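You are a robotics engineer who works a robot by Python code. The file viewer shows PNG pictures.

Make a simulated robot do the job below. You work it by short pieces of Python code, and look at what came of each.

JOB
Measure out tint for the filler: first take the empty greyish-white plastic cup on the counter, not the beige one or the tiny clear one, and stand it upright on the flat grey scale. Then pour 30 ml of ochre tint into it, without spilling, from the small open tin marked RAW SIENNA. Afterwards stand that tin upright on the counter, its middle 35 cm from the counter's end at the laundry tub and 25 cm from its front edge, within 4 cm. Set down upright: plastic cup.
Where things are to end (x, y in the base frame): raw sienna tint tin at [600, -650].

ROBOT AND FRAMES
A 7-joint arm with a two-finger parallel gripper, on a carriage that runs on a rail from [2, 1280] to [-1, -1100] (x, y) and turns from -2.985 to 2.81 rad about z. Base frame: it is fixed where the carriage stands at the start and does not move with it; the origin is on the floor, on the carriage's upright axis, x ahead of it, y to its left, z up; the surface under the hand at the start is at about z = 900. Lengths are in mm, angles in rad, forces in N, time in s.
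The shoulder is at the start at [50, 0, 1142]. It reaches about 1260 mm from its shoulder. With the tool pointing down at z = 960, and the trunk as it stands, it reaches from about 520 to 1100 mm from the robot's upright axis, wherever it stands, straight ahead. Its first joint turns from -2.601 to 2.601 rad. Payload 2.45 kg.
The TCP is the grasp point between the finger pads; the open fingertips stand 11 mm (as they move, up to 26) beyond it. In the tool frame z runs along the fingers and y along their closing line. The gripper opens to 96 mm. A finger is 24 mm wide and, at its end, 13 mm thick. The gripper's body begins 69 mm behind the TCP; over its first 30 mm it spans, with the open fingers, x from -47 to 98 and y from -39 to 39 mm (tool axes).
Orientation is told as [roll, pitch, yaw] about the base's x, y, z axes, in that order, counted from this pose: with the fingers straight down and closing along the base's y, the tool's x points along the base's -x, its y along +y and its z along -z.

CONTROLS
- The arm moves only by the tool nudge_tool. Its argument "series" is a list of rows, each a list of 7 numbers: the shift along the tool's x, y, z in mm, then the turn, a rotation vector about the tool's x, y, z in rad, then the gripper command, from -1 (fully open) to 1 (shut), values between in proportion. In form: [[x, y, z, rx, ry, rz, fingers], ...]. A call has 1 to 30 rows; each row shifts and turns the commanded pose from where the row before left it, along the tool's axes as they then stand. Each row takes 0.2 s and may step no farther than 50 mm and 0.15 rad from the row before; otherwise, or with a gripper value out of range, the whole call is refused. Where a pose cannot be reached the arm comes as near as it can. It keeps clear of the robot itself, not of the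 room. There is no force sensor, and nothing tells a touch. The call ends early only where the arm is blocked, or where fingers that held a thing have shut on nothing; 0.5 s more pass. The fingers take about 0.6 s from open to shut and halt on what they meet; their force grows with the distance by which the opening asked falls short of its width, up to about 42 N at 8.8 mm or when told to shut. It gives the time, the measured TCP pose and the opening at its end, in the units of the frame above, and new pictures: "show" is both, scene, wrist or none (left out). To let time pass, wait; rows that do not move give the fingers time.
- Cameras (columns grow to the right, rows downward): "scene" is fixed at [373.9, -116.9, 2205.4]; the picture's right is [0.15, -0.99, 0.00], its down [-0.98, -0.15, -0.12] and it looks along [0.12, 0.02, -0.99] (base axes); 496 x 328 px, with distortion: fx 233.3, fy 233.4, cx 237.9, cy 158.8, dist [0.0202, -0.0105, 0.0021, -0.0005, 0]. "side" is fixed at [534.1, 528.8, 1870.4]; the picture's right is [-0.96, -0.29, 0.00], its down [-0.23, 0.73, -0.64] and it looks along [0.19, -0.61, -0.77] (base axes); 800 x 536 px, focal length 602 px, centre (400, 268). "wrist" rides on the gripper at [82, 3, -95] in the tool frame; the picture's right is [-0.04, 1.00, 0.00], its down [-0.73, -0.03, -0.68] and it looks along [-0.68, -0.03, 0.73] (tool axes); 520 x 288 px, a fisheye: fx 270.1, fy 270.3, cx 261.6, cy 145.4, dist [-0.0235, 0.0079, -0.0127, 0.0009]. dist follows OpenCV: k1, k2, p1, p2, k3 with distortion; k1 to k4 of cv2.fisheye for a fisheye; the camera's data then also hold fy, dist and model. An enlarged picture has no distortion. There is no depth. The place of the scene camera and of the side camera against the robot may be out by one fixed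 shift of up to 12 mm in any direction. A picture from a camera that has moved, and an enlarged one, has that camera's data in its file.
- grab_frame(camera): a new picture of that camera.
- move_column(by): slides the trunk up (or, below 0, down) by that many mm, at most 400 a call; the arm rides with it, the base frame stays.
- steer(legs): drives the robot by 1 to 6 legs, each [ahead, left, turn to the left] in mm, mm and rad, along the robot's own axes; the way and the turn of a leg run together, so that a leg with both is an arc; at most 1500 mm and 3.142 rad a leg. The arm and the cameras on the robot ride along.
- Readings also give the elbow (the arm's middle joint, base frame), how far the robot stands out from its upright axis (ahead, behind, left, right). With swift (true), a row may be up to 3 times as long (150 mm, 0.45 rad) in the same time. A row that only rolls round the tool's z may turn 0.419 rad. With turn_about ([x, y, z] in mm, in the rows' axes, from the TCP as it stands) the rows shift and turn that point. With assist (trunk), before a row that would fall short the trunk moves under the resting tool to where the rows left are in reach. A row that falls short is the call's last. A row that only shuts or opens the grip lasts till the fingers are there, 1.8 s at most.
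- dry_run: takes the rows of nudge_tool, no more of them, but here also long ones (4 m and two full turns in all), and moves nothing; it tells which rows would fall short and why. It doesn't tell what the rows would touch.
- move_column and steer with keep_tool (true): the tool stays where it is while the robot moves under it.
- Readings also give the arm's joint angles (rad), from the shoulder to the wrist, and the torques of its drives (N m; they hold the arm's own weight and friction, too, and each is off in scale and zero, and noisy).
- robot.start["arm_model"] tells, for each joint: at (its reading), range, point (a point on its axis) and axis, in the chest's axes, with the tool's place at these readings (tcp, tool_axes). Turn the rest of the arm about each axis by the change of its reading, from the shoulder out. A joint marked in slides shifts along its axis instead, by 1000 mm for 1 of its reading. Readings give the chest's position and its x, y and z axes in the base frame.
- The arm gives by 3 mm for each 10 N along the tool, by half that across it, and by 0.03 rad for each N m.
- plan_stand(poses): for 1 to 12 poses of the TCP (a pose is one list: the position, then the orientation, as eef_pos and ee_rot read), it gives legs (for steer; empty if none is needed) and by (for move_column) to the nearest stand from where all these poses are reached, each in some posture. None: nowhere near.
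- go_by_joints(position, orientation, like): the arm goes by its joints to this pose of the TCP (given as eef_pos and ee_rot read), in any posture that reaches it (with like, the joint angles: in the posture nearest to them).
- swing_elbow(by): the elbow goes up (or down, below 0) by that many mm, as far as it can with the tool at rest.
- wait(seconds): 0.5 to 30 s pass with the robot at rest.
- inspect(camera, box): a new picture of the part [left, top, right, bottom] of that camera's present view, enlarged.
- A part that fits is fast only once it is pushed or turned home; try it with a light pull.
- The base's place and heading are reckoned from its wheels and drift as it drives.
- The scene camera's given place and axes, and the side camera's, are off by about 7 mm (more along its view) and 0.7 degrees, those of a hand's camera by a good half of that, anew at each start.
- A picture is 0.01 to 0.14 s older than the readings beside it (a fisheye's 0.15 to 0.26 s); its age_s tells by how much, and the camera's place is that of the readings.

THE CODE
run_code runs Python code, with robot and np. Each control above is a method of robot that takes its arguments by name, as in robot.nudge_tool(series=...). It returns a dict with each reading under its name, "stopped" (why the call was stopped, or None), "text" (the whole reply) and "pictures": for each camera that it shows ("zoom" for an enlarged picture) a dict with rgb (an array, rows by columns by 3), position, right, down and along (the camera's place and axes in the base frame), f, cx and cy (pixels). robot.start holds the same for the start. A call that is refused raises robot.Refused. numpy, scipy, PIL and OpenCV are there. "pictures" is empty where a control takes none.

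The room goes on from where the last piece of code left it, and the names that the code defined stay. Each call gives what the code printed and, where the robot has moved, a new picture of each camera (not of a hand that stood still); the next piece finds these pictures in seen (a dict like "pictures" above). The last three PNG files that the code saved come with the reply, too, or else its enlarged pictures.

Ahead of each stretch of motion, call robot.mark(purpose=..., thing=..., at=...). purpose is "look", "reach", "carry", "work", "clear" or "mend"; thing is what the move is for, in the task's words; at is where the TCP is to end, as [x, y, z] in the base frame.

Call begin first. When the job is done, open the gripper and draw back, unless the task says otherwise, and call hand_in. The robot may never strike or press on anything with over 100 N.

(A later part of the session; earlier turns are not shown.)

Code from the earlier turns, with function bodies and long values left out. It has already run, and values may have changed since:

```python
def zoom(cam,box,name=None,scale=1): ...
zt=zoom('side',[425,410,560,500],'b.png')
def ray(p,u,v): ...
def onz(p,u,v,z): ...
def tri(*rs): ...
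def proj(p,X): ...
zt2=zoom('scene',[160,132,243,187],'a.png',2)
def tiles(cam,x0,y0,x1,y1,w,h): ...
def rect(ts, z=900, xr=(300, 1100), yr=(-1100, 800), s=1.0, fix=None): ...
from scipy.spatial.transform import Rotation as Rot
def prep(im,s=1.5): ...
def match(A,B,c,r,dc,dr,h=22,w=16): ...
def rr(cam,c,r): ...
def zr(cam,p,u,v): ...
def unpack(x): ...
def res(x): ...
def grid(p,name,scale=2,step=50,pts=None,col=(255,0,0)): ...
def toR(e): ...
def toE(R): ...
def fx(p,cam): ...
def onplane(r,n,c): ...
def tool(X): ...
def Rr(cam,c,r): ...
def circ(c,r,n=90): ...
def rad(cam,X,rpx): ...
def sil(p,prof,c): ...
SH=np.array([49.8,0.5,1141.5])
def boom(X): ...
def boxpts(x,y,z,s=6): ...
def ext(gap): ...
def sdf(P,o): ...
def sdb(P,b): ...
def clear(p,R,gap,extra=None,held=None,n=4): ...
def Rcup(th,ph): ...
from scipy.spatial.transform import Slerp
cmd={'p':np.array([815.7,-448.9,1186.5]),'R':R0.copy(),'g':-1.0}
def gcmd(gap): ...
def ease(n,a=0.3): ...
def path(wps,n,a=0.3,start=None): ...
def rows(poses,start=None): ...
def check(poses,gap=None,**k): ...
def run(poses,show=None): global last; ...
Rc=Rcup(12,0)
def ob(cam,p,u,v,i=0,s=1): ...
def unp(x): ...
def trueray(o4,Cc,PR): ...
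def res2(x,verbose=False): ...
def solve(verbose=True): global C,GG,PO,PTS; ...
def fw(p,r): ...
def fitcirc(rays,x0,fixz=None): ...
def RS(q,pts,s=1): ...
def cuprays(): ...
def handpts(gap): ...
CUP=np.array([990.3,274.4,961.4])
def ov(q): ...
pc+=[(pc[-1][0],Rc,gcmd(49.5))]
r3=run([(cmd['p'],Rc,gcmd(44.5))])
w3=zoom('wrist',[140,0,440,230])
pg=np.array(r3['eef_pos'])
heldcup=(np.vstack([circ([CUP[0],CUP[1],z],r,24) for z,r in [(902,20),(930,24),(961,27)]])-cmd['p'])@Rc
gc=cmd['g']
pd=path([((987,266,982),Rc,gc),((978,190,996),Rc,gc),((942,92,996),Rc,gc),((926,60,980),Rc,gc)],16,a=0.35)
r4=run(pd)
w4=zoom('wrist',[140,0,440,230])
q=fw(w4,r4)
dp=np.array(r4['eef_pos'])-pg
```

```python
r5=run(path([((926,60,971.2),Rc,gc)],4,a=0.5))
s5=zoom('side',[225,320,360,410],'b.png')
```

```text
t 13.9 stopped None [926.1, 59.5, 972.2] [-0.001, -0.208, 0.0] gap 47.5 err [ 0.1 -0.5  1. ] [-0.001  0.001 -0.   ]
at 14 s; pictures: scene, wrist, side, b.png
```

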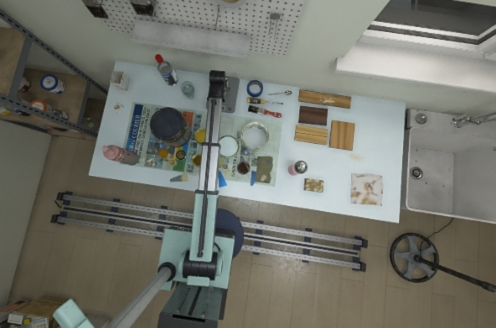

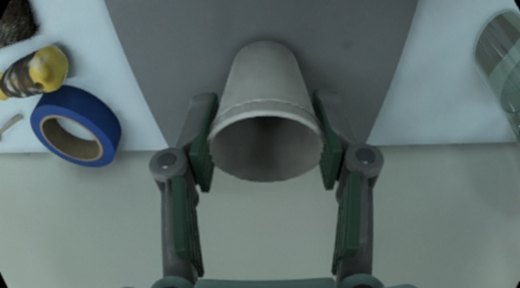

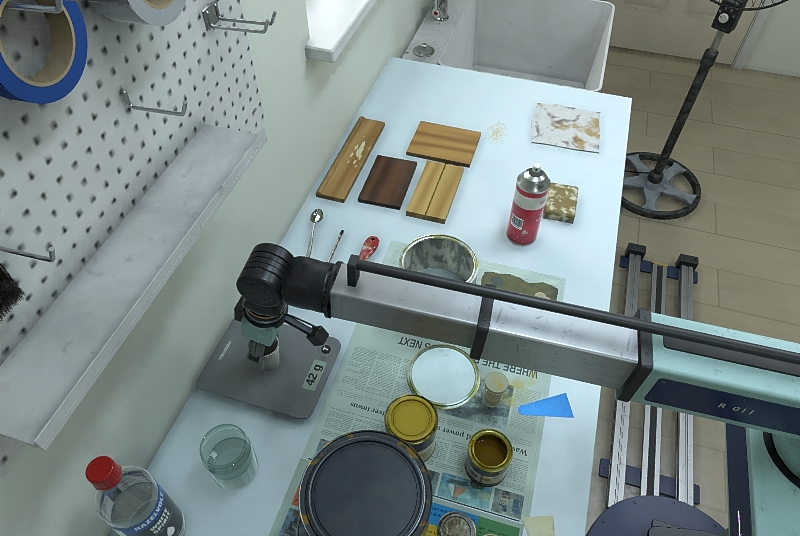

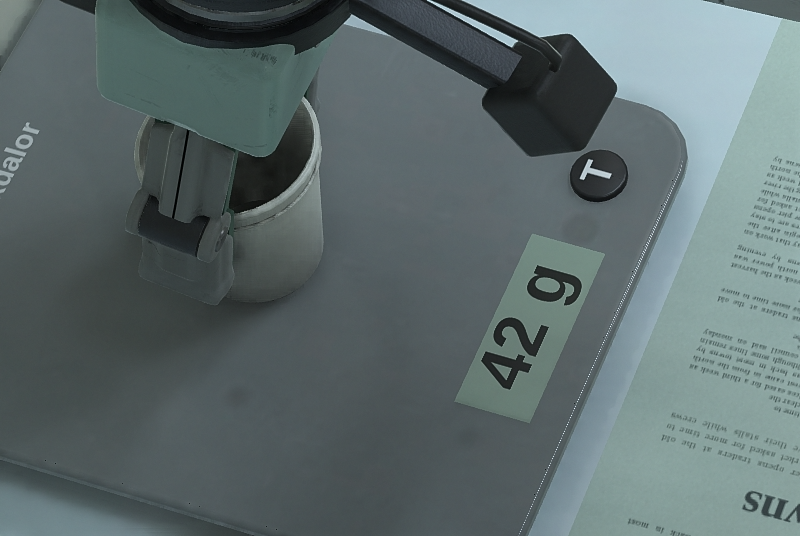

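```python
qt=fx(zt,'side'); qt2=fx(zt2,'scene')
outer=RS(qt,[(510,450),(560,312),(650,245),(760,225),(900,265),(1005,370),(1044,505),(1005,645),(900,722),(790,739),(650,700),(545,590)],2)+RS(qt2,[(381,332),(404,278),(457,257),(512,280),(533,332),(510,386),(457,407),(404,386)],2)
inner=RS(qt,[(578,465),(615,360),(690,306),(765,297),(870,330),(945,410),(971,505),(940,600),(870,655),(785,667),(680,636),(605,560)],2)+RS(qt2,[(402,332),(457,277),(512,332),(457,388)],2)
print(fitcirc(outer,[513,124,966,34]),fitcirc(inner,[513,124,966,25]))
TIN=fitcirc(outer,[513,124,966,34])[0]
liq=RS(qt,[(625,366),(680,350),(750,348),(830,370),(900,415),(955,485)],2)
for z in (932,935,938,941): print(z,[round(float(np.hypot(*(onplane(r,[0,0,1],z)[:2]-TIN[:2]))),1) for r in liq])
bot=RS(qt,[(472,650),(500,770),(600,875),(740,916),(870,880),(950,790)],2); print(fitcirc(bot,[513,124,902,34],fixz=903))
def keepvol(tau,rl,ri=33,H=62):
    g=np.linspace(-ri,ri,401); w=2*np.sqrt(ri**2-g**2); h=np.clip(H+(g-rl)*np.tan(np.radians(tau)),0,H); return float((w*h).sum()*(g[1]-g[0])/1000)
for t in range(35,76,5): print(t,round(keepvol(t,25.3)),round(keepvol(t,33)))
def Rtin(al,hd):
    a=np.radians(al); R=np.array([[np.cos(a),0,np.sin(a)],[0,-1,0],[np.sin(a),0,-np.cos(a)]]).T
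    return Rot.from_euler('z',hd,degrees=True).as_matrix()@R
def armq(p,R):
    W=p+R@[0,0,-216.6]; v=W-SH; L=np.linalg.norm(v); b=v/L; l=np.cross([0,0,1],b); l/=np.linalg.norm(l); u=np.cross(b,l); z=R[:,2]
    ax=np.cross(b,z); ax/=np.linalg.norm(ax)
    return dict(L=round(L),W=W.round(0),j5=round(float(np.arctan2(z@l,-z@u)),2),j6=round(float(np.arccos(z@b)),2),j7=round(float(np.arctan2(np.cross(ax,R[:,1])@z,ax@R[:,1])),2))
print(armq(cmd['p'],cmd['R']),r5['joint angles'])
for al in (35,40):
  for hd in (90,100):
    p=np.array([513,124,943.]); print(al,hd,armq(p,Rtin(al,hd)),clear(p,Rtin(al,hd),88))
```

```text
(array([513.6, 124. , 965.3,  34.8]), np.float64(1.0)) (array([513.6, 124. , 964.4,  25.4]), np.float64(0.4))
932 [32.9, 32.7, 32.7, 32.6, 32.6, 32.3]
935 [31.9, 31.5, 31.3, 31.2, 31.3, 31.3]
938 [30.9, 30.3, 29.9, 29.8, 30.0, 30.3]
941 [29.9, 29.1, 28.6, 28.4, 28.7, 29.4]
(array([513.6, 125. , 902. ,  34.1]), np.float64(0.2))
35 151 133
40 139 117
45 125 99
50 109 81
55 93 65
60 78 50
65 64 38
70 52 27
75 41 17
{'L': 834, 'W': array([ 881.,   60., 1183.]), 'j5': -0.02, 'j6': 1.41, 'j7': 0.07} [-0.072, 1.621, 0.188, 0.188, -0.016, -1.415, 0.072]
35 90 {'L': 464, 'W': array([ 513.,   -0., 1120.]), 'j5': 0.61, 'j6': 1.53, 'j7': 1.54} [(22.8, 'finger+', 'counter'), (22.8, 'finger-', 'counter'), (23.5, 'body', 'beige'), (24.0, 'finger+', 'yellow')]
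35 100 {'L': 485, 'W': array([ 535.,    2., 1120.]), 'j5': 0.6, 'j6': 1.63, 'j7': 1.4} [(21.5, 'finger+', 'yellow'), (22.8, 'finger+', 'counter'), (22.8, 'finger-', 'counter'), (24.0, 'body', 'beige')]
40 90 {'L': 465, 'W': array([ 513.,  -15., 1109.]), 'j5': 0.7, 'j6': 1.54, 'j7': 1.5} [(16.4, 'body', 'beige'), (22.7, 'finger+', 'counter'), (22.7, 'finger-', 'counter'), (24.1, 'finger+', 'yellow')]
40 100 {'L': 489, 'W': array([ 537.,  -13., 1109.]), 'j5': 0.68, 'j6': 1.65, 'j7': 1.37} [(17.0, 'body', 'beige'), (21.5, 'finger+', 'yellow'), (22.7, 'finger+', 'counter'), (22.7, 'finger-', 'counter')]
at 14 s; pictures: none, as the robot has not moved
```

```python
TIN=np.array([513.6,124.3,965.3]); Rt=Rtin(40,98)
sl=Slerp([0,1],Rot.from_matrix([Rc,Rt]))
pe0=[(cmd['p'],Rc,gcmd(70))]
pe=path([((917,60,1022),Rc,gcmd(72)),((820,62,1062),sl(0.2).as_matrix(),gcmd(80)),((620,80,1066),sl(0.75).as_matrix(),gcmd(90)),((517,103,1005),Rt,gcmd(90))],22,a=0.25,start=pe0[0])
check(pe0+pe,extra={'cup':(925,59.5,27,920,980),'tin':(513.6,124.3,35,902,966)})
for p,R,g in pe[::3]: print(p.round(),armq(p,R))
pf=path([((513.6,124.3,940),Rt,gcmd(90))],6,start=pe[-1])
print(robot.dry_run(series=rows(pe0+pe+pf))['text'])
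```

```text
rows 23 max step 34.9 0.118
[((7.5, 0), ('finger-', 'cup')), ((8.5, 0), ('finger+', 'cup')), ((16.4, 19), ('finger+', 'yellow')), ((25.0, 5), ('wrist', 'shelf')), ((27.0, 22), ('finger-', 'tin')), ((27.4, 22), ('finger+', 'tin')), ((28.2, 0), ('finger+', 'scale')), ((28.2, 0), ('finger-', 'scale'))]
[926.  60. 972.] {'L': 834, 'W': array([ 881.,   60., 1184.]), 'j5': -0.02, 'j6': 1.41, 'j7': 0.07}
[ 917.   60. 1023.] {'L': 830, 'W': array([ 872.,   60., 1234.]), 'j5': -0.01, 'j6': 1.48, 'j7': 0.07}
[ 834.   62. 1061.] {'L': 778, 'W': array([ 814.,   45., 1276.]), 'j5': 0.07, 'j6': 1.65, 'j7': 0.31}
[ 752.   66. 1064.] {'L': 721, 'W': array([ 758.,   22., 1276.]), 'j5': 0.21, 'j6': 1.77, 'j7': 0.6}
[ 675.   73. 1066.] {'L': 659, 'W': array([ 697.,   -3., 1267.]), 'j5': 0.38, 'j6': 1.85, 'j7': 0.91}
[ 599.   83. 1062.] {'L': 585, 'W': array([ 625.,  -26., 1248.]), 'j5': 0.55, 'j6': 1.87, 'j7': 1.22}
[ 533.   99. 1018.] {'L': 508, 'W': array([ 554.,  -34., 1188.]), 'j5': 0.67, 'j6': 1.78, 'j7': 1.41}
[ 517.  103. 1005.] {'L': 489, 'W': array([ 536.,  -35., 1171.]), 'j5': 0.69, 'j6': 1.75, 'j7': 1.45}
every row is in reach
at 14 s; pictures: scene, wrist, side
```

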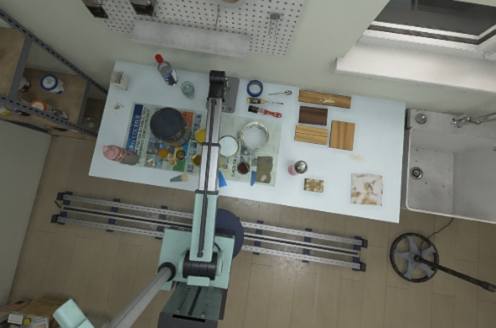

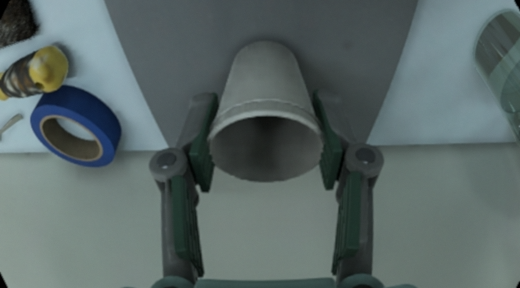

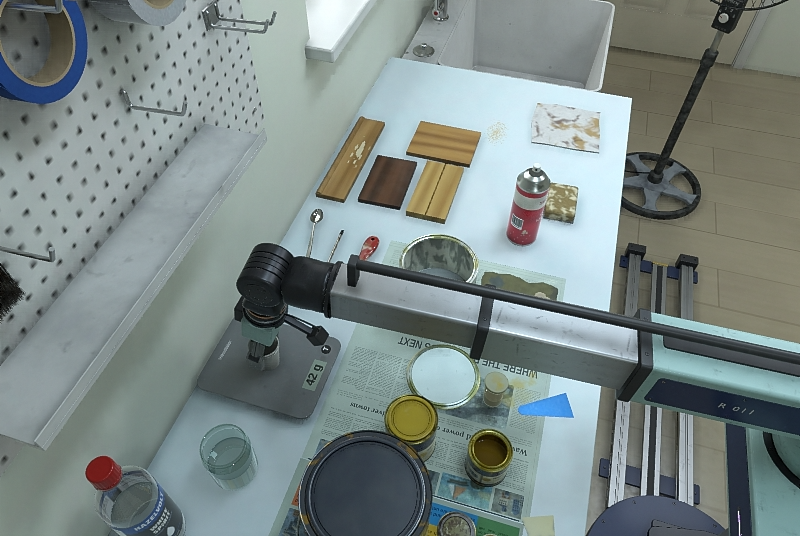

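```python
robot.mark(purpose='clear',thing='greyish-white plastic cup',at=[912,60,1018])
run([(cmd['p'],Rc,gcmd(70))]+path([((912,60,1018),Rc,gcmd(70))],4,a=0.45))
pe=path([((815,62,1058),sl(0.2).as_matrix(),gcmd(80)),((620,78,1068),sl(0.75).as_matrix(),gcmd(90)),((516,103,1008),Rt,gcmd(90))],18,a=0.25)
check(pe,extra={'cup':(925,59.5,27,920,980),'tin':(513.6,124.3,35,902,966)})
robot.mark(purpose='reach',thing='raw sienna tint tin',at=[514,124,940])
r6=run(pe)
w6=zoom('wrist',[120,0,420,230]); q=fw(w6,r6)
grid(q,'a.png',2,pts=sil(q,[(965.3,34.8),(964.4,25.4)],TIN))
s6=zoom('side',[205,310,340,400],'b.png',2)
c6=zoom('scene',[185,65,268,120],'c.png',2)
```

```text
t 15.7 stopped None [912.2, 60.4, 1017.9] [-0.001, -0.21, 0.0] gap 70.0 err [ 0.2  0.4 -0.1] [-0.001 -0.001 -0.   ]
rows 18 max step 33.1 0.133
[((21.5, 14), ('finger+', 'yellow')), ((22.9, 0), ('finger-', 'cup')), ((23.5, 0), ('finger+', 'cup')), ((29.4, 17), ('finger+', 'tin')), ((30.0, 17), ('finger-', 'tin')), ((39.6, 1), ('wrist', 'shelf')), ((49.6, 1), ('boom', 'shelf')), ((63.7, 9), ('finger-', 'yellow'))]
t 19.6 stopped None [515.5, 103.3, 1007.3] [0.004, 0.695, -1.429] gap 87.8 err [-0.5  0.3 -0.7] [-0.003 -0.003 -0.   ]
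at 20 s; pictures: scene, wrist, side, a.png, b.png, c.png
```

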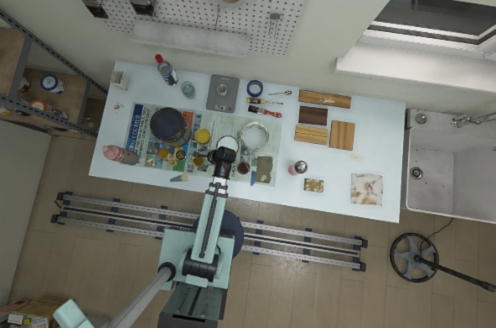

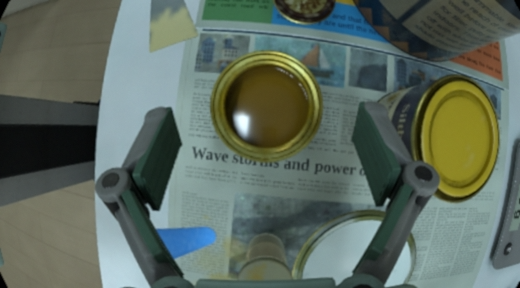

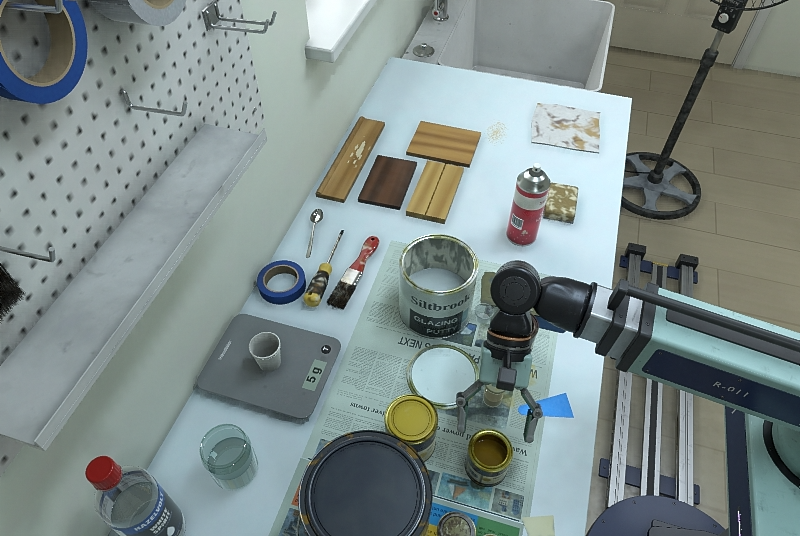

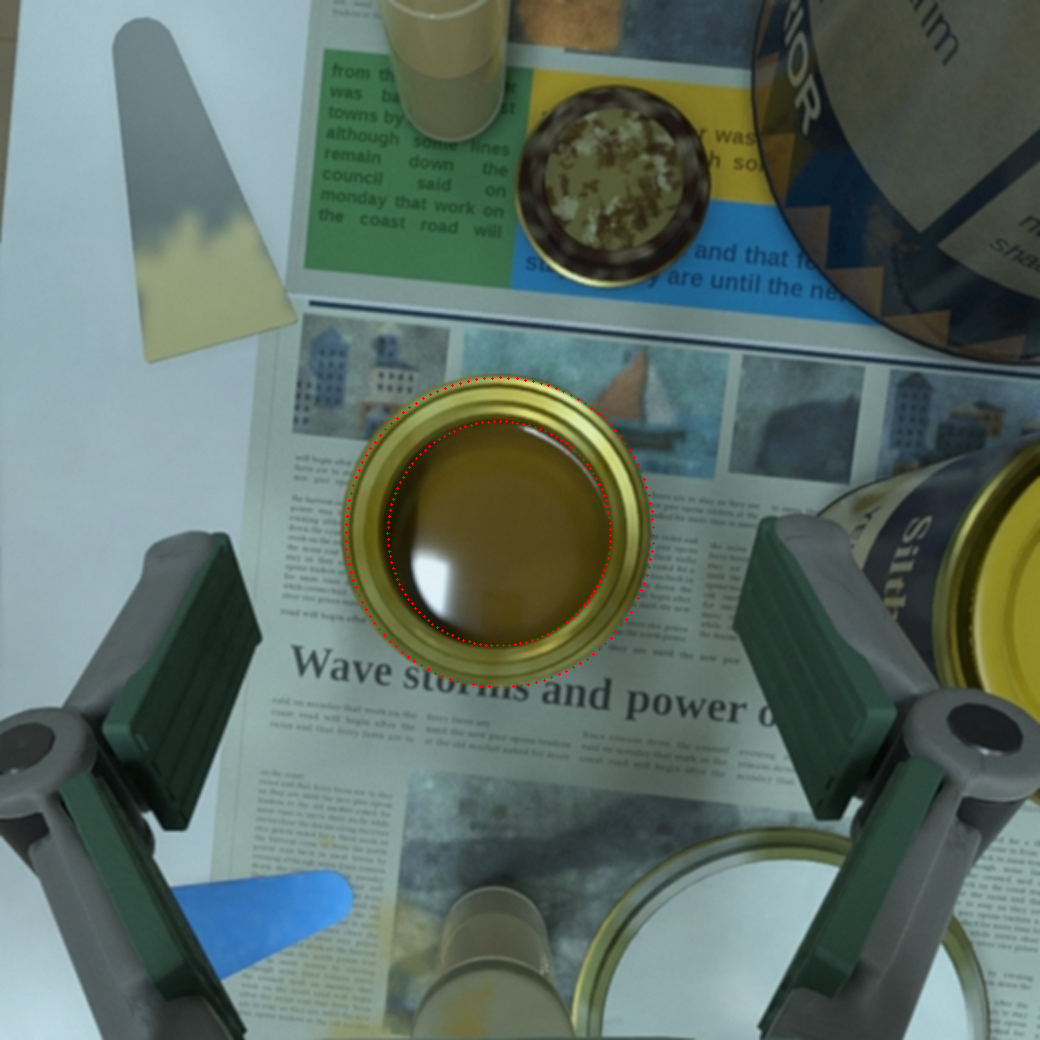

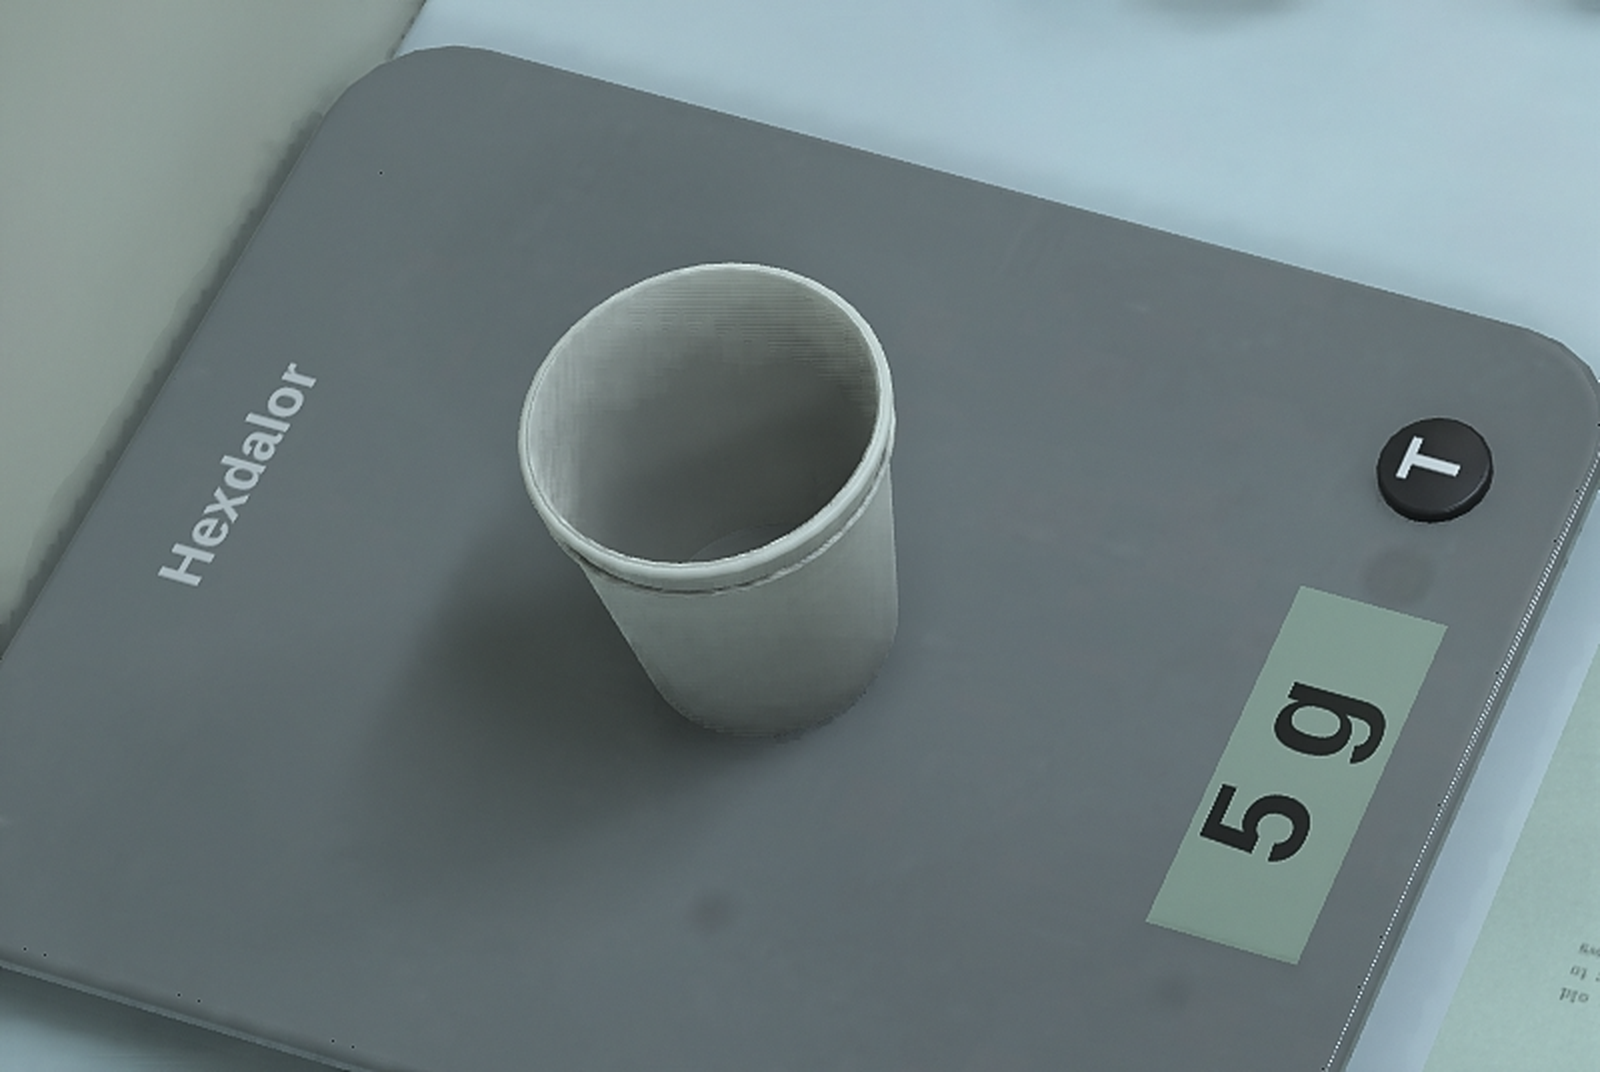

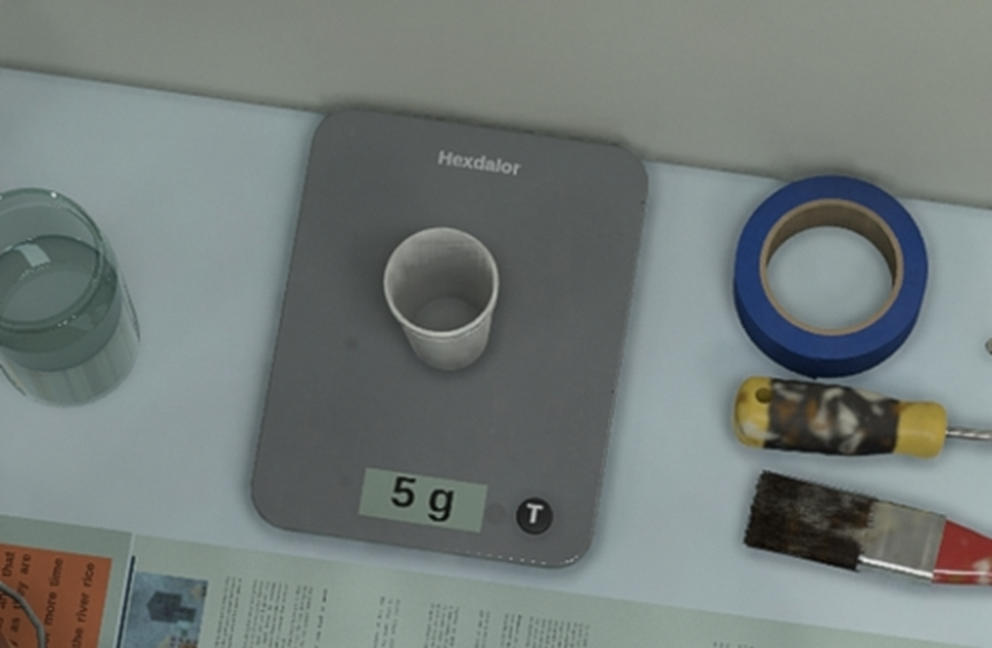

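```python
cr=RS(fx(s6,'side'),[(520,440),(545,362),(620,292),(730,261),(830,289),(883,355),(892,420),(850,508),(770,562),(670,579),(580,550),(533,495)],2)+RS(fx(c6,'scene'),[(384,284),(402,243),(442,227),(483,243),(498,281),(482,320),(440,337),(400,322)],2)
print('cup outer',fitcirc(cr,[925,60,979,27]))
ci=RS(fx(s6,'side'),[(528,440),(552,366),(625,299),(730,271),(822,296),(868,355),(877,410),(838,492),(762,546),(670,563),(586,537),(541,490)],2)
print('cup inner',fitcirc(ci,[925,60,979,27],fixz=979))
pf=path([((514,120,972),Rt,cmd['g']),((513.6,124.0,940),Rt,cmd['g'])],7,a=0.4)
check(pf,gap=87.8,extra={'tin':(513.6,124.3,35,902,966)})
r7=run(pf+[(pf[-1][0],Rt,gcmd(55))])
w7=zoom('wrist',[120,0,420,270]); q=fw(w7,r7)
grid(q,'a.png',2,pts=sil(q,[(965.3,34.8),(964.4,25.4)],TIN))
s7=zoom('side',[425,410,560,500]); q=fx(s7,'side'); grid(q,'b.png',2,pts=sil(q,[(965.3,34.8),(964.4,25.4),(903,34.3)],TIN))
```

```text
cup outer (array([924.6,  60.4, 978.4,  27.1]), np.float64(0.6))
cup inner (array([925. ,  60.4, 979. ,  25. ]), np.float64(0.2))
rows 7 max step 16.7 0.0
[((8.7, 3), ('finger+', 'tin')), ((8.9, 5), ('finger-', 'tin')), ((15.0, 6), ('body', 'beige')), ((19.6, 6), ('finger+', 'counter')), ((19.6, 6), ('finger-', 'counter')), ((21.8, 5), ('finger+', 'yellow')), ((32.8, 6), ('body', 'tin')), ((41.1, 6), ('neck', 'beige'))]
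t 22.0 stopped None [513.3, 122.9, 940.9] [0.006, 0.697, -1.426] gap 66.1 err [-0.3 -1.1  0.9] [-0.    -0.005  0.001]
at 22 s; pictures: scene, wrist, side, a.png, b.png
```

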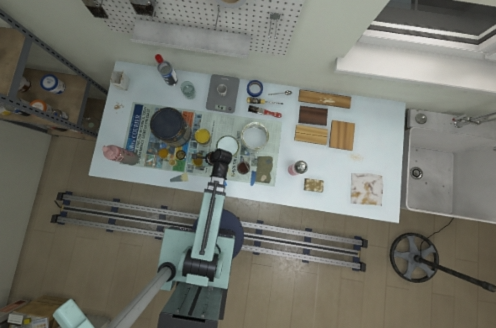

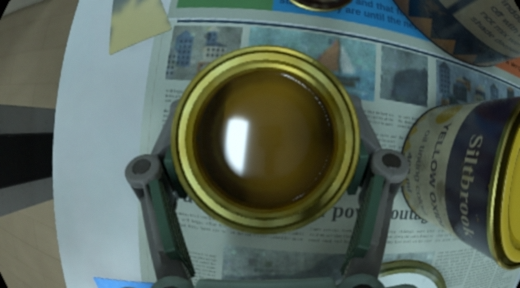

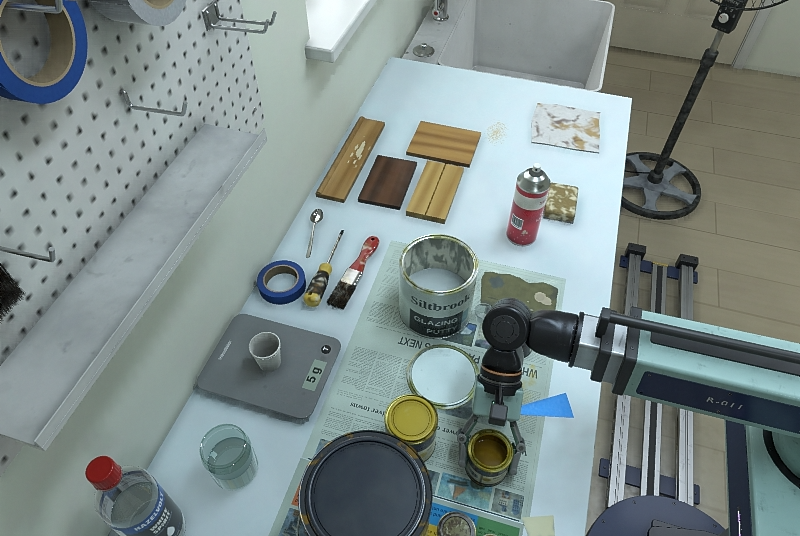

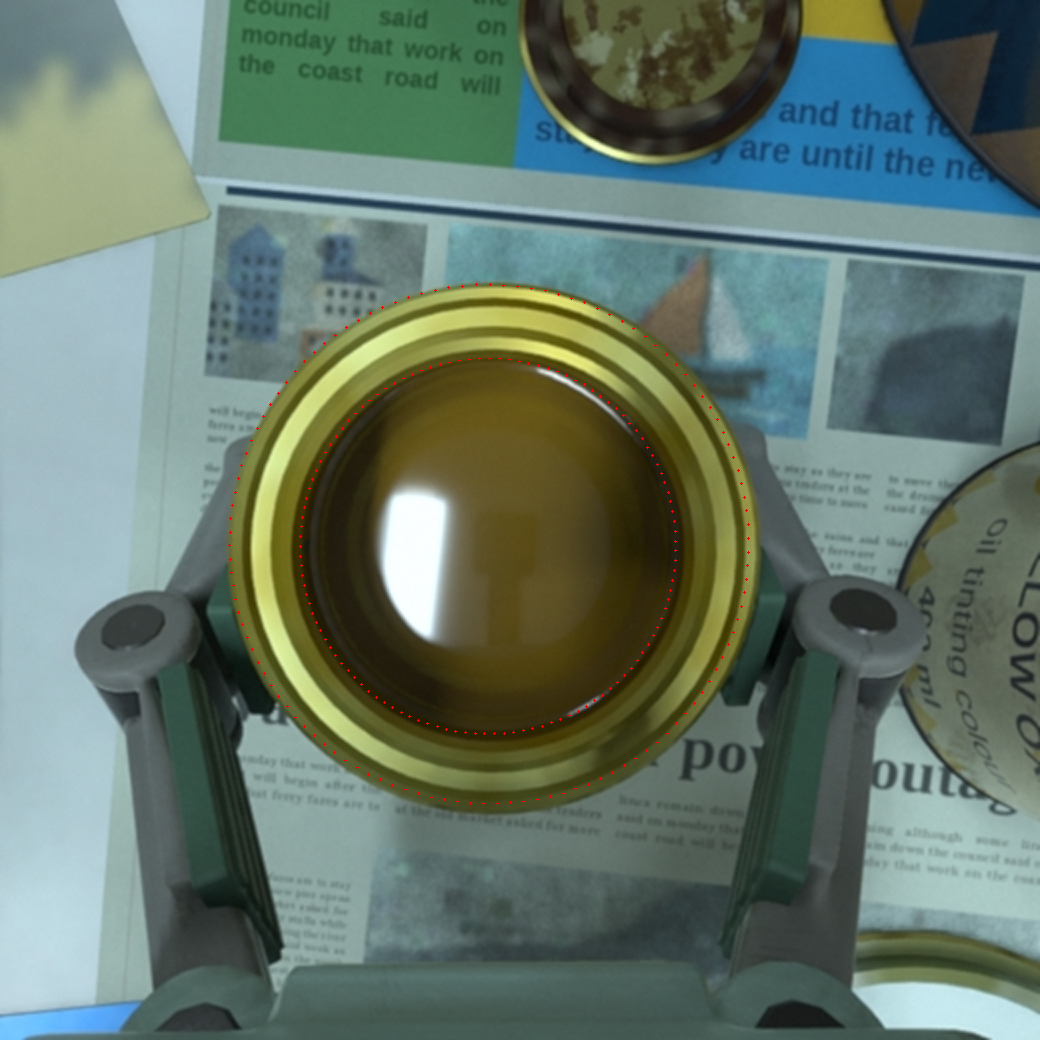

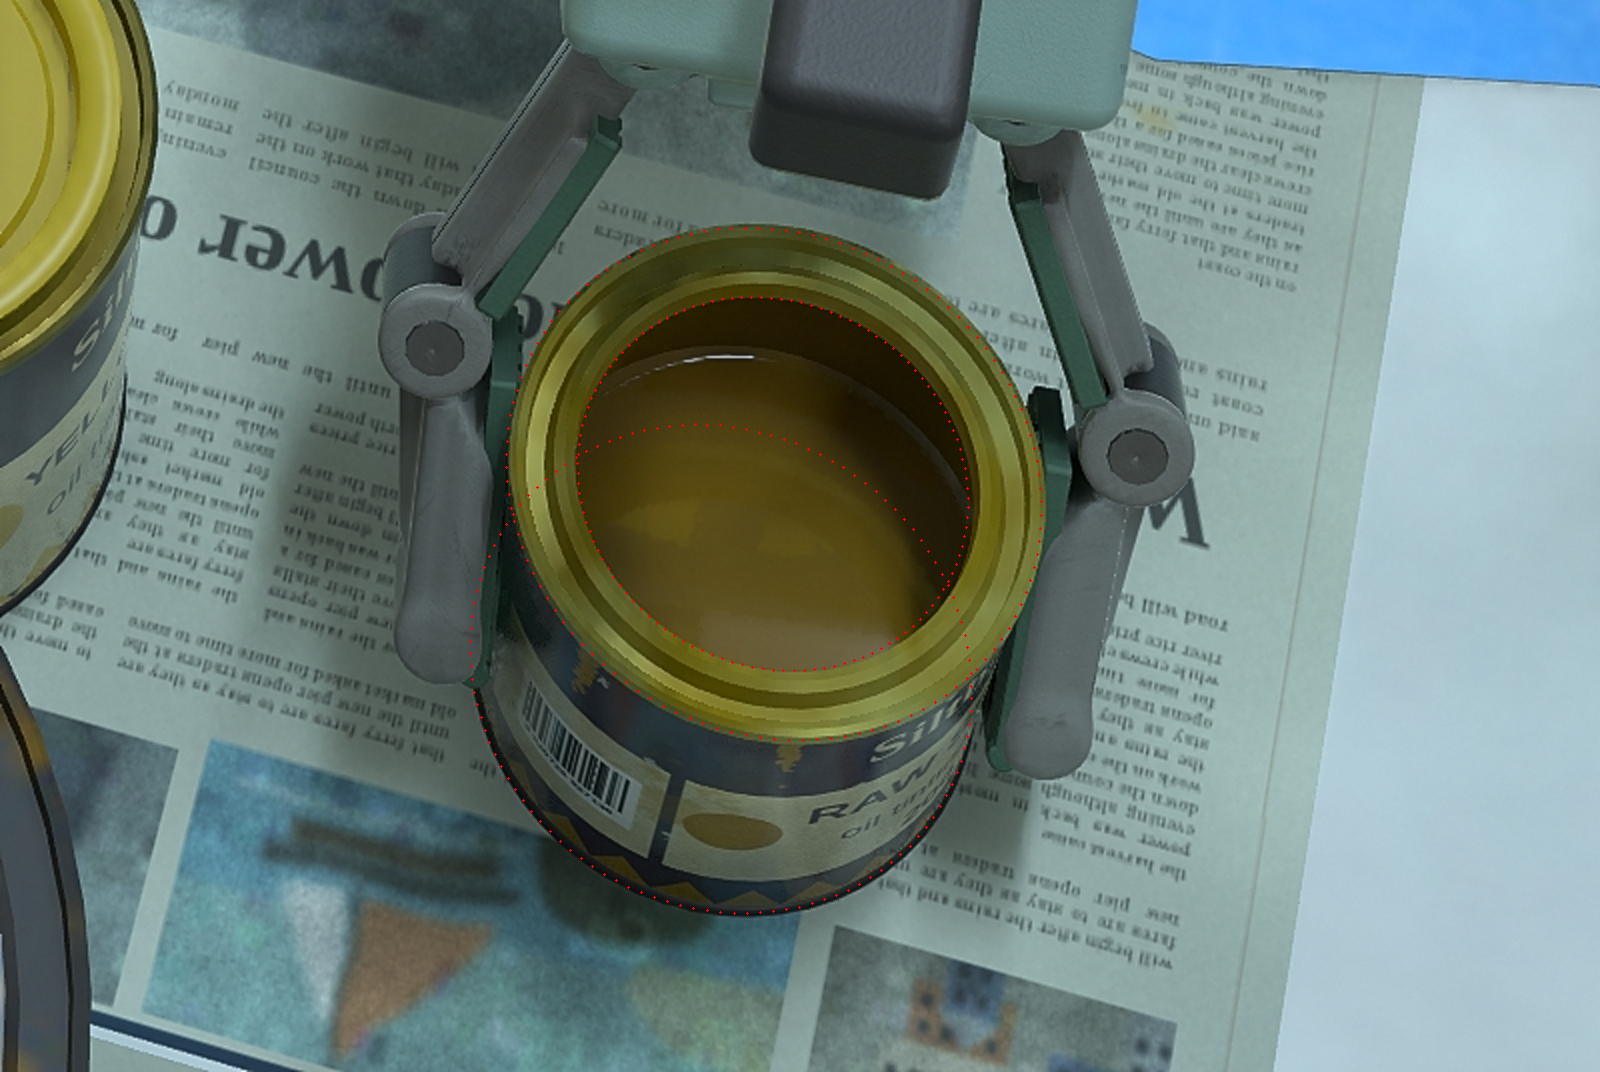

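```python
pgt=np.array([513.4,123.4,940.6]); gt=cmd['g']
hd0=np.array([np.cos(np.radians(98)),np.sin(np.radians(98)),0])
rimT=Rt.T@(TIN-pgt); lipT=Rt.T@(TIN+34.6*hd0-pgt); axT=Rt.T@[0,0,1.]
heldtin=(np.vstack([circ([TIN[0],TIN[1],z],34.7,48) for z in np.linspace(902.3,965.5,22)])-pgt)@Rt
CUP2=np.array([924.8,60.4,979]); HD=72; hv=np.array([np.cos(np.radians(HD)),np.sin(np.radians(HD)),0])
def pourpose(tau,d=6):
    R=Rtin(40-tau,HD); t=np.radians(max(tau,35))
    lip=CUP2-d*hv+[0,0,(27-d)/np.tan(t)+6.5/np.sin(t)]
    return (lip-R@lipT,R,gt)
EX={'cup':(924.8,60.4,27.2,920,979.5)}
for t in (35,42,50,55,60,66,70):
    p,R,_=pourpose(t); print(t,p.round(1),armq(p,R),clear(p,R,66,extra=EX,held=heldtin))
pg_=path([((520,118,1000),Rt,gt),((590,85,1062),Rtin(40,93),gt),((780,20,1066),Rtin(40,81),gt),((885,2,1045),Rtin(25,HD+2),gt),pourpose(40)],30,a=0.25)
check(pg_[3:],gap=66,extra=EX,held=heldtin)
print(np.linalg.norm(np.array(rows(pg_))[:,:3],axis=1).round())
print(robot.dry_run(series=rows(pg_[1::2]+[pourpose(t) for t in (48,56,64,70)]))['text'])
```

```text
35 [ 909.3   13.7 1020.4] {'L': 859, 'W': array([ 903.,   -4., 1236.]), 'j5': 0.08, 'j6': 1.65, 'j7': 1.89} [(6.0, 'held', 'cup'), (21.9, 'wrist', 'shelf'), (31.5, 'finger+', 'cup'), (31.8, 'finger-', 'cup')]
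42 [ 909.4   14.  1017.4] {'L': 867, 'W': array([ 912.,   21., 1234.]), 'j5': -0.03, 'j6': 1.69, 'j7': 1.91} [(5.9, 'held', 'cup'), (23.3, 'wrist', 'shelf'), (29.4, 'finger+', 'cup'), (29.7, 'finger-', 'cup')]
50 [ 909.7   15.1 1016.4] {'L': 877, 'W': array([ 921.,   51., 1230.]), 'j5': -0.16, 'j6': 1.73, 'j7': 1.92} [(5.9, 'held', 'cup'), (27.3, 'wrist', 'shelf'), (28.9, 'finger+', 'cup'), (29.3, 'finger-', 'cup')]
55 [ 910.1   16.2 1016.5] {'L': 884, 'W': array([ 927.,   70., 1226.]), 'j5': -0.25, 'j6': 1.76, 'j7': 1.93} [(5.9, 'held', 'cup'), (28.6, 'wrist', 'peg'), (29.0, 'finger+', 'cup'), (29.4, 'finger-', 'cup')]
60 [ 910.5   17.6 1017. ] {'L': 891, 'W': array([ 933.,   88., 1221.]), 'j5': -0.33, 'j6': 1.79, 'j7': 1.93} [(6.0, 'held', 'cup'), (22.7, 'wrist', 'peg'), (29.3, 'finger+', 'cup'), (29.6, 'finger-', 'cup')]
66 [ 911.2   19.6 1017.8] {'L': 900, 'W': array([ 941.,  110., 1212.]), 'j5': -0.42, 'j6': 1.83, 'j7': 1.93} [(6.0, 'held', 'cup'), (16.5, 'wrist', 'peg'), (26.5, 'boom', 'peg'), (29.6, 'finger+', 'cup')]
70 [ 911.7   21.2 1018.4] {'L': 906, 'W': array([ 945.,  124., 1206.]), 'j5': -0.49, 'j6': 1.85, 'j7': 1.93} [(5.9, 'held', 'cup'), (13.4, 'wrist', 'peg'), (23.4, 'boom', 'peg'), (29.8, 'finger+', 'cup')]
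rows 27 max step 30.3 0.103
[((6.1, 26), ('held', 'cup')), ((17.5, 21), ('wrist', 'shelf')), ((21.4, 4), ('held', 'yellow')), ((23.2, 0), ('held', 'counter')), ((26.3, 3), ('finger+', 'yellow')), ((27.5, 21), ('boom', 'shelf')), ((29.8, 26), ('finger+', 'cup')), ((30.1, 26), ('finger-', 'cup'))]
[ 0.  3.  8. 13. 18. 20. 25. 30. 29. 24. 25. 27. 28. 28. 28. 27. 25. 25.
 27. 26. 22. 15. 10.  9.  8.  6.  4.  2.  1.  0.]
every row is in reach
at 22 s; pictures: scene, wrist, side
```

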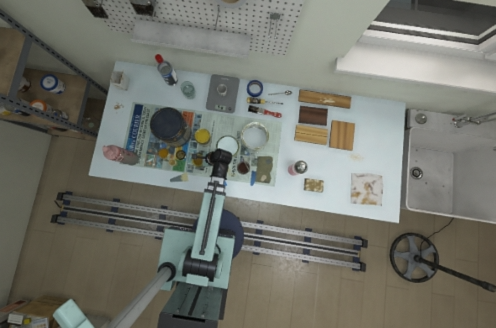

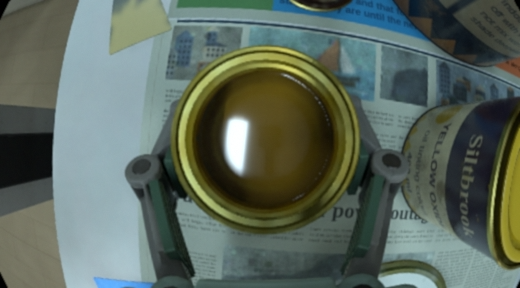

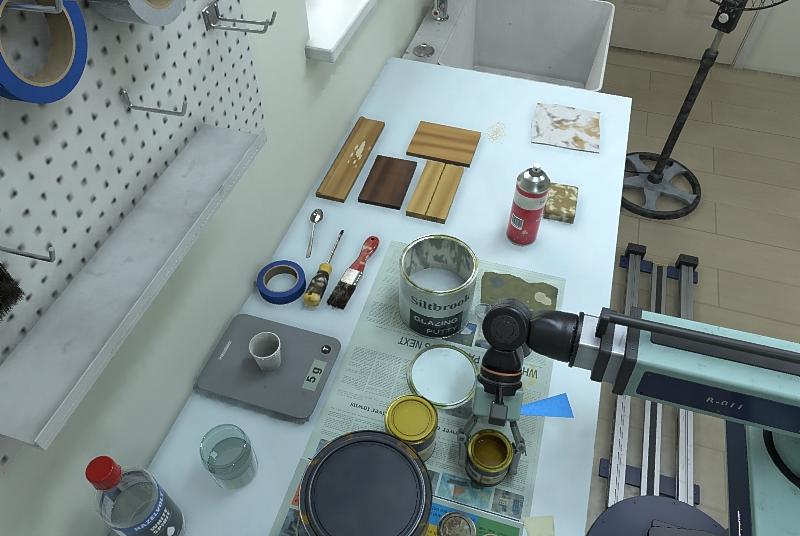

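```python
pg_=path([((520,118,1000),Rt,gt),((590,85,1062),Rtin(40,93),gt),((780,20,1062),Rtin(40,81),gt),((882,2,1040),Rtin(25,HD+2),gt),pourpose(35)],29,a=0.25)
check(pg_[3:],gap=66,extra=EX,held=heldtin)
robot.mark(purpose='carry',thing='raw sienna tint tin',at=[float(x) for x in pourpose(35)[0].round()])
r8=run(pg_)
def tinrings(r):
    p=np.array(r['eef_pos']);R=toR(r['ee_rot'])
    return p+((np.vstack([circ(TIN,34.7),circ(TIN-[0,0,1],25.4)])-pgt)@Rt)@R.T
def look(r,ov=True):
    global wz,sz
    wz=zoom('wrist',[120,0,420,270]); q=fw(wz,r); pts=np.vstack([tinrings(r),circ(CUP2,27)])
    grid(q,'a.png',2,pts=proj(q,pts) if ov else None)
    sz=zoom('side',[205,295,350,392]); q=fx(sz,'side'); grid(q,'b.png',2,pts=proj(q,pts) if ov else None)
look(r8)
```

```text
rows 26 max step 30.6 0.098
[((6.0, 25), ('held', 'cup')), ((21.2, 21), ('wrist', 'shelf')), ((21.4, 4), ('held', 'yellow')), ((24.5, 0), ('held', 'counter')), ((25.6, 3), ('finger+', 'yellow')), ((31.2, 21), ('boom', 'shelf')), ((31.5, 25), ('finger+', 'cup')), ((31.8, 25), ('finger-', 'cup'))]
t 28.1 stopped None [910.0, 14.4, 1019.2] [-0.001, 0.088, -1.886] gap 66.1 err [ 0.7  0.7 -1.2] [ 0.001  0.001 -0.001]
at 29 s; pictures: scene, wrist, side, a.png, b.png
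```

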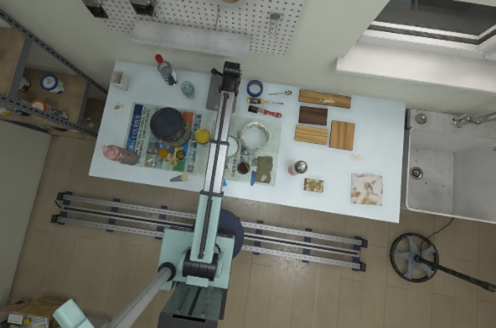

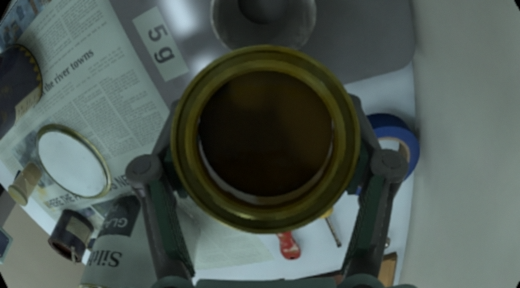

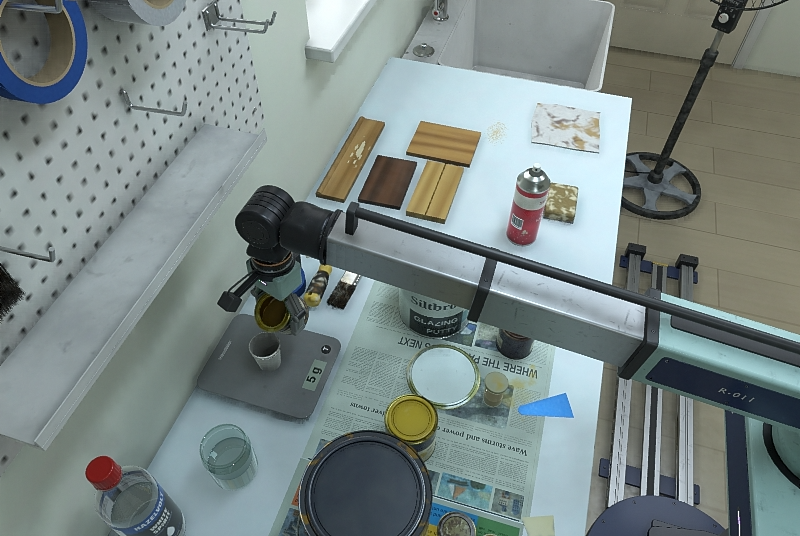

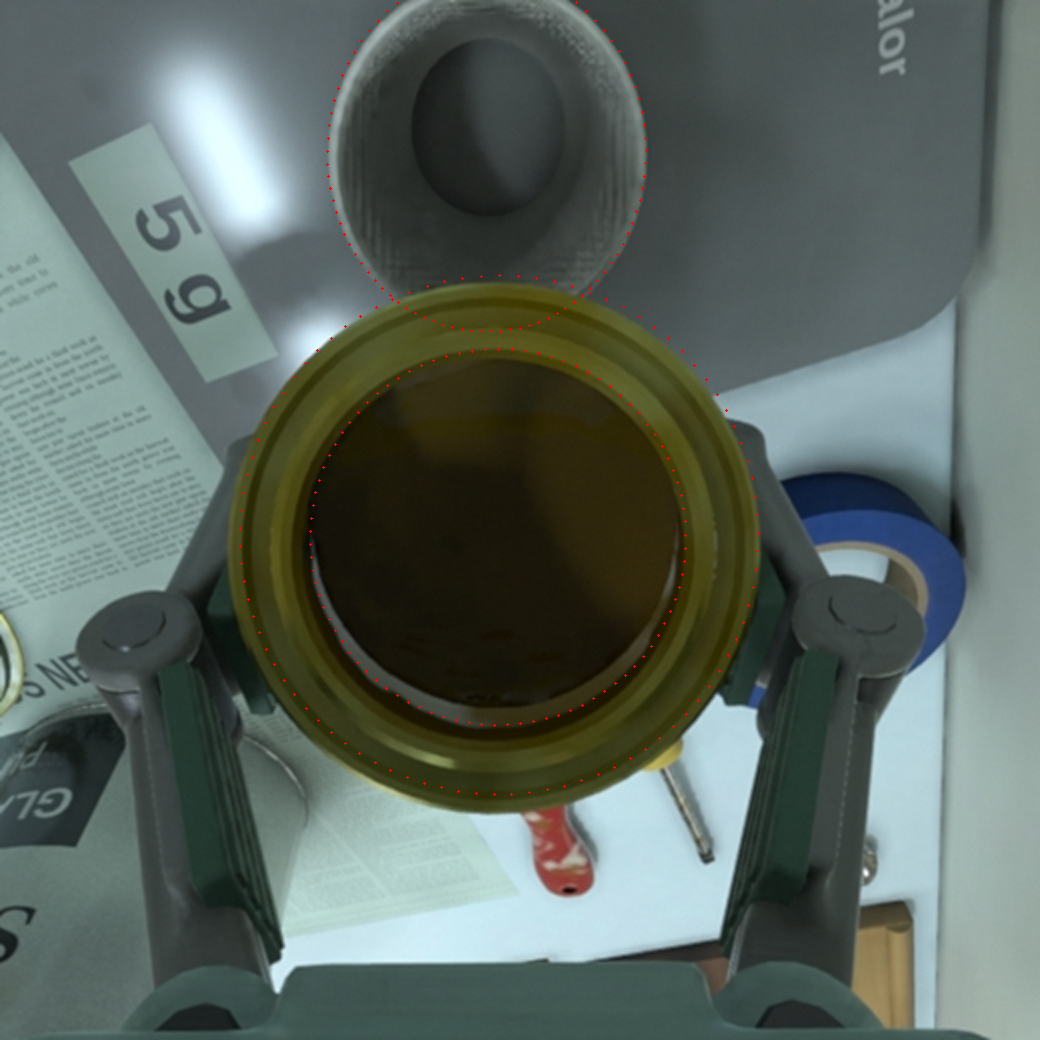

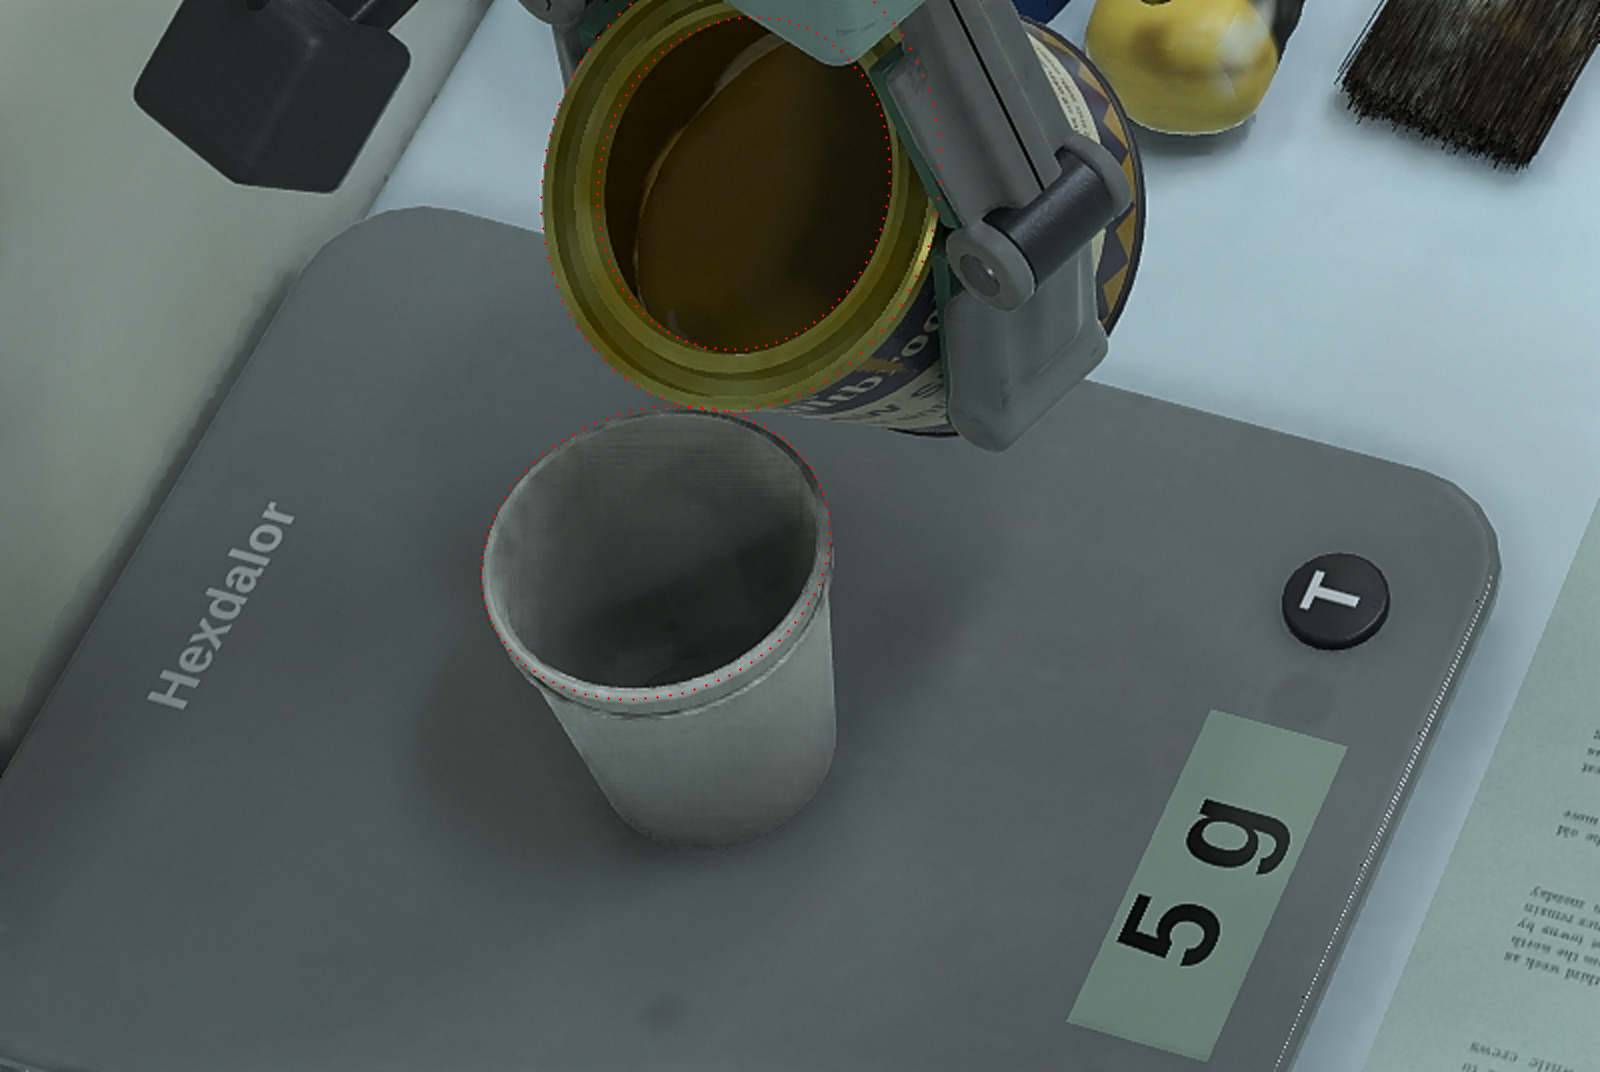

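```python
w8,s8=wz,sz
rb=RS(fw(w8,r8),[(413,135),(435,62),(490,39),(545,65),(565,125),(543,190),(490,215),(433,190)],2)+RS(fx(s6,'side'),[(690,556),(730,534),(780,523)],2)+RS(fx(c6,'scene'),[(425,310),(450,298),(475,310)],2)
print('inner bottom',fitcirc(rb,[925,60,922,17]))
lq=RS(fx(s8,'side'),[(640,250),(655,180),(700,110),(770,50)],2)
p=np.array(r8['eef_pos']);R=toR(r8['ee_rot']); rc_=p+R@rimT; ax=R@axT
def radial(X): v=X-rc_; return np.linalg.norm(v-(v@ax)*ax)
print('lip',p+R@lipT)
for z in (1008,1010,1012,1014): print(z,[round(float(radial(onplane(r,[0,0,1],z))),1) for r in lq])
TAU=35
def tilt(to,n,hold=0,a=0.4):
    global TAU
    ps=[pourpose(TAU+(to-TAU)*s) for s in ease(n,a)]; TAU=to
    return run(ps+[ps[-1]]*hold)
robot.mark(purpose='work',thing='pour 30 ml of ochre tint into the plastic cup',at=[float(x) for x in pourpose(58)[0].round()])
r9=tilt(49,7)
look(r9,False)
```

```text
inner bottom (array([924.7,  59.7, 920. ,  18. ]), np.float64(0.9))
lip [ 923.702   55.389 1019.123]
1008 [31.9, 33.2, 34.4, 35.4]
1010 [30.7, 31.8, 33.1, 34.3]
1012 [29.4, 30.5, 31.8, 33.2]
1014 [28.2, 29.1, 30.5, 32.2]
t 30.4 stopped None [910.1, 13.6, 1016.7] [0.004, -0.155, -1.887] gap 66.1 err [ 0.4 -1.3  0.3] [ 0.001 -0.004 -0.001]
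at 31 s; pictures: scene, wrist, side, a.png, b.png
```

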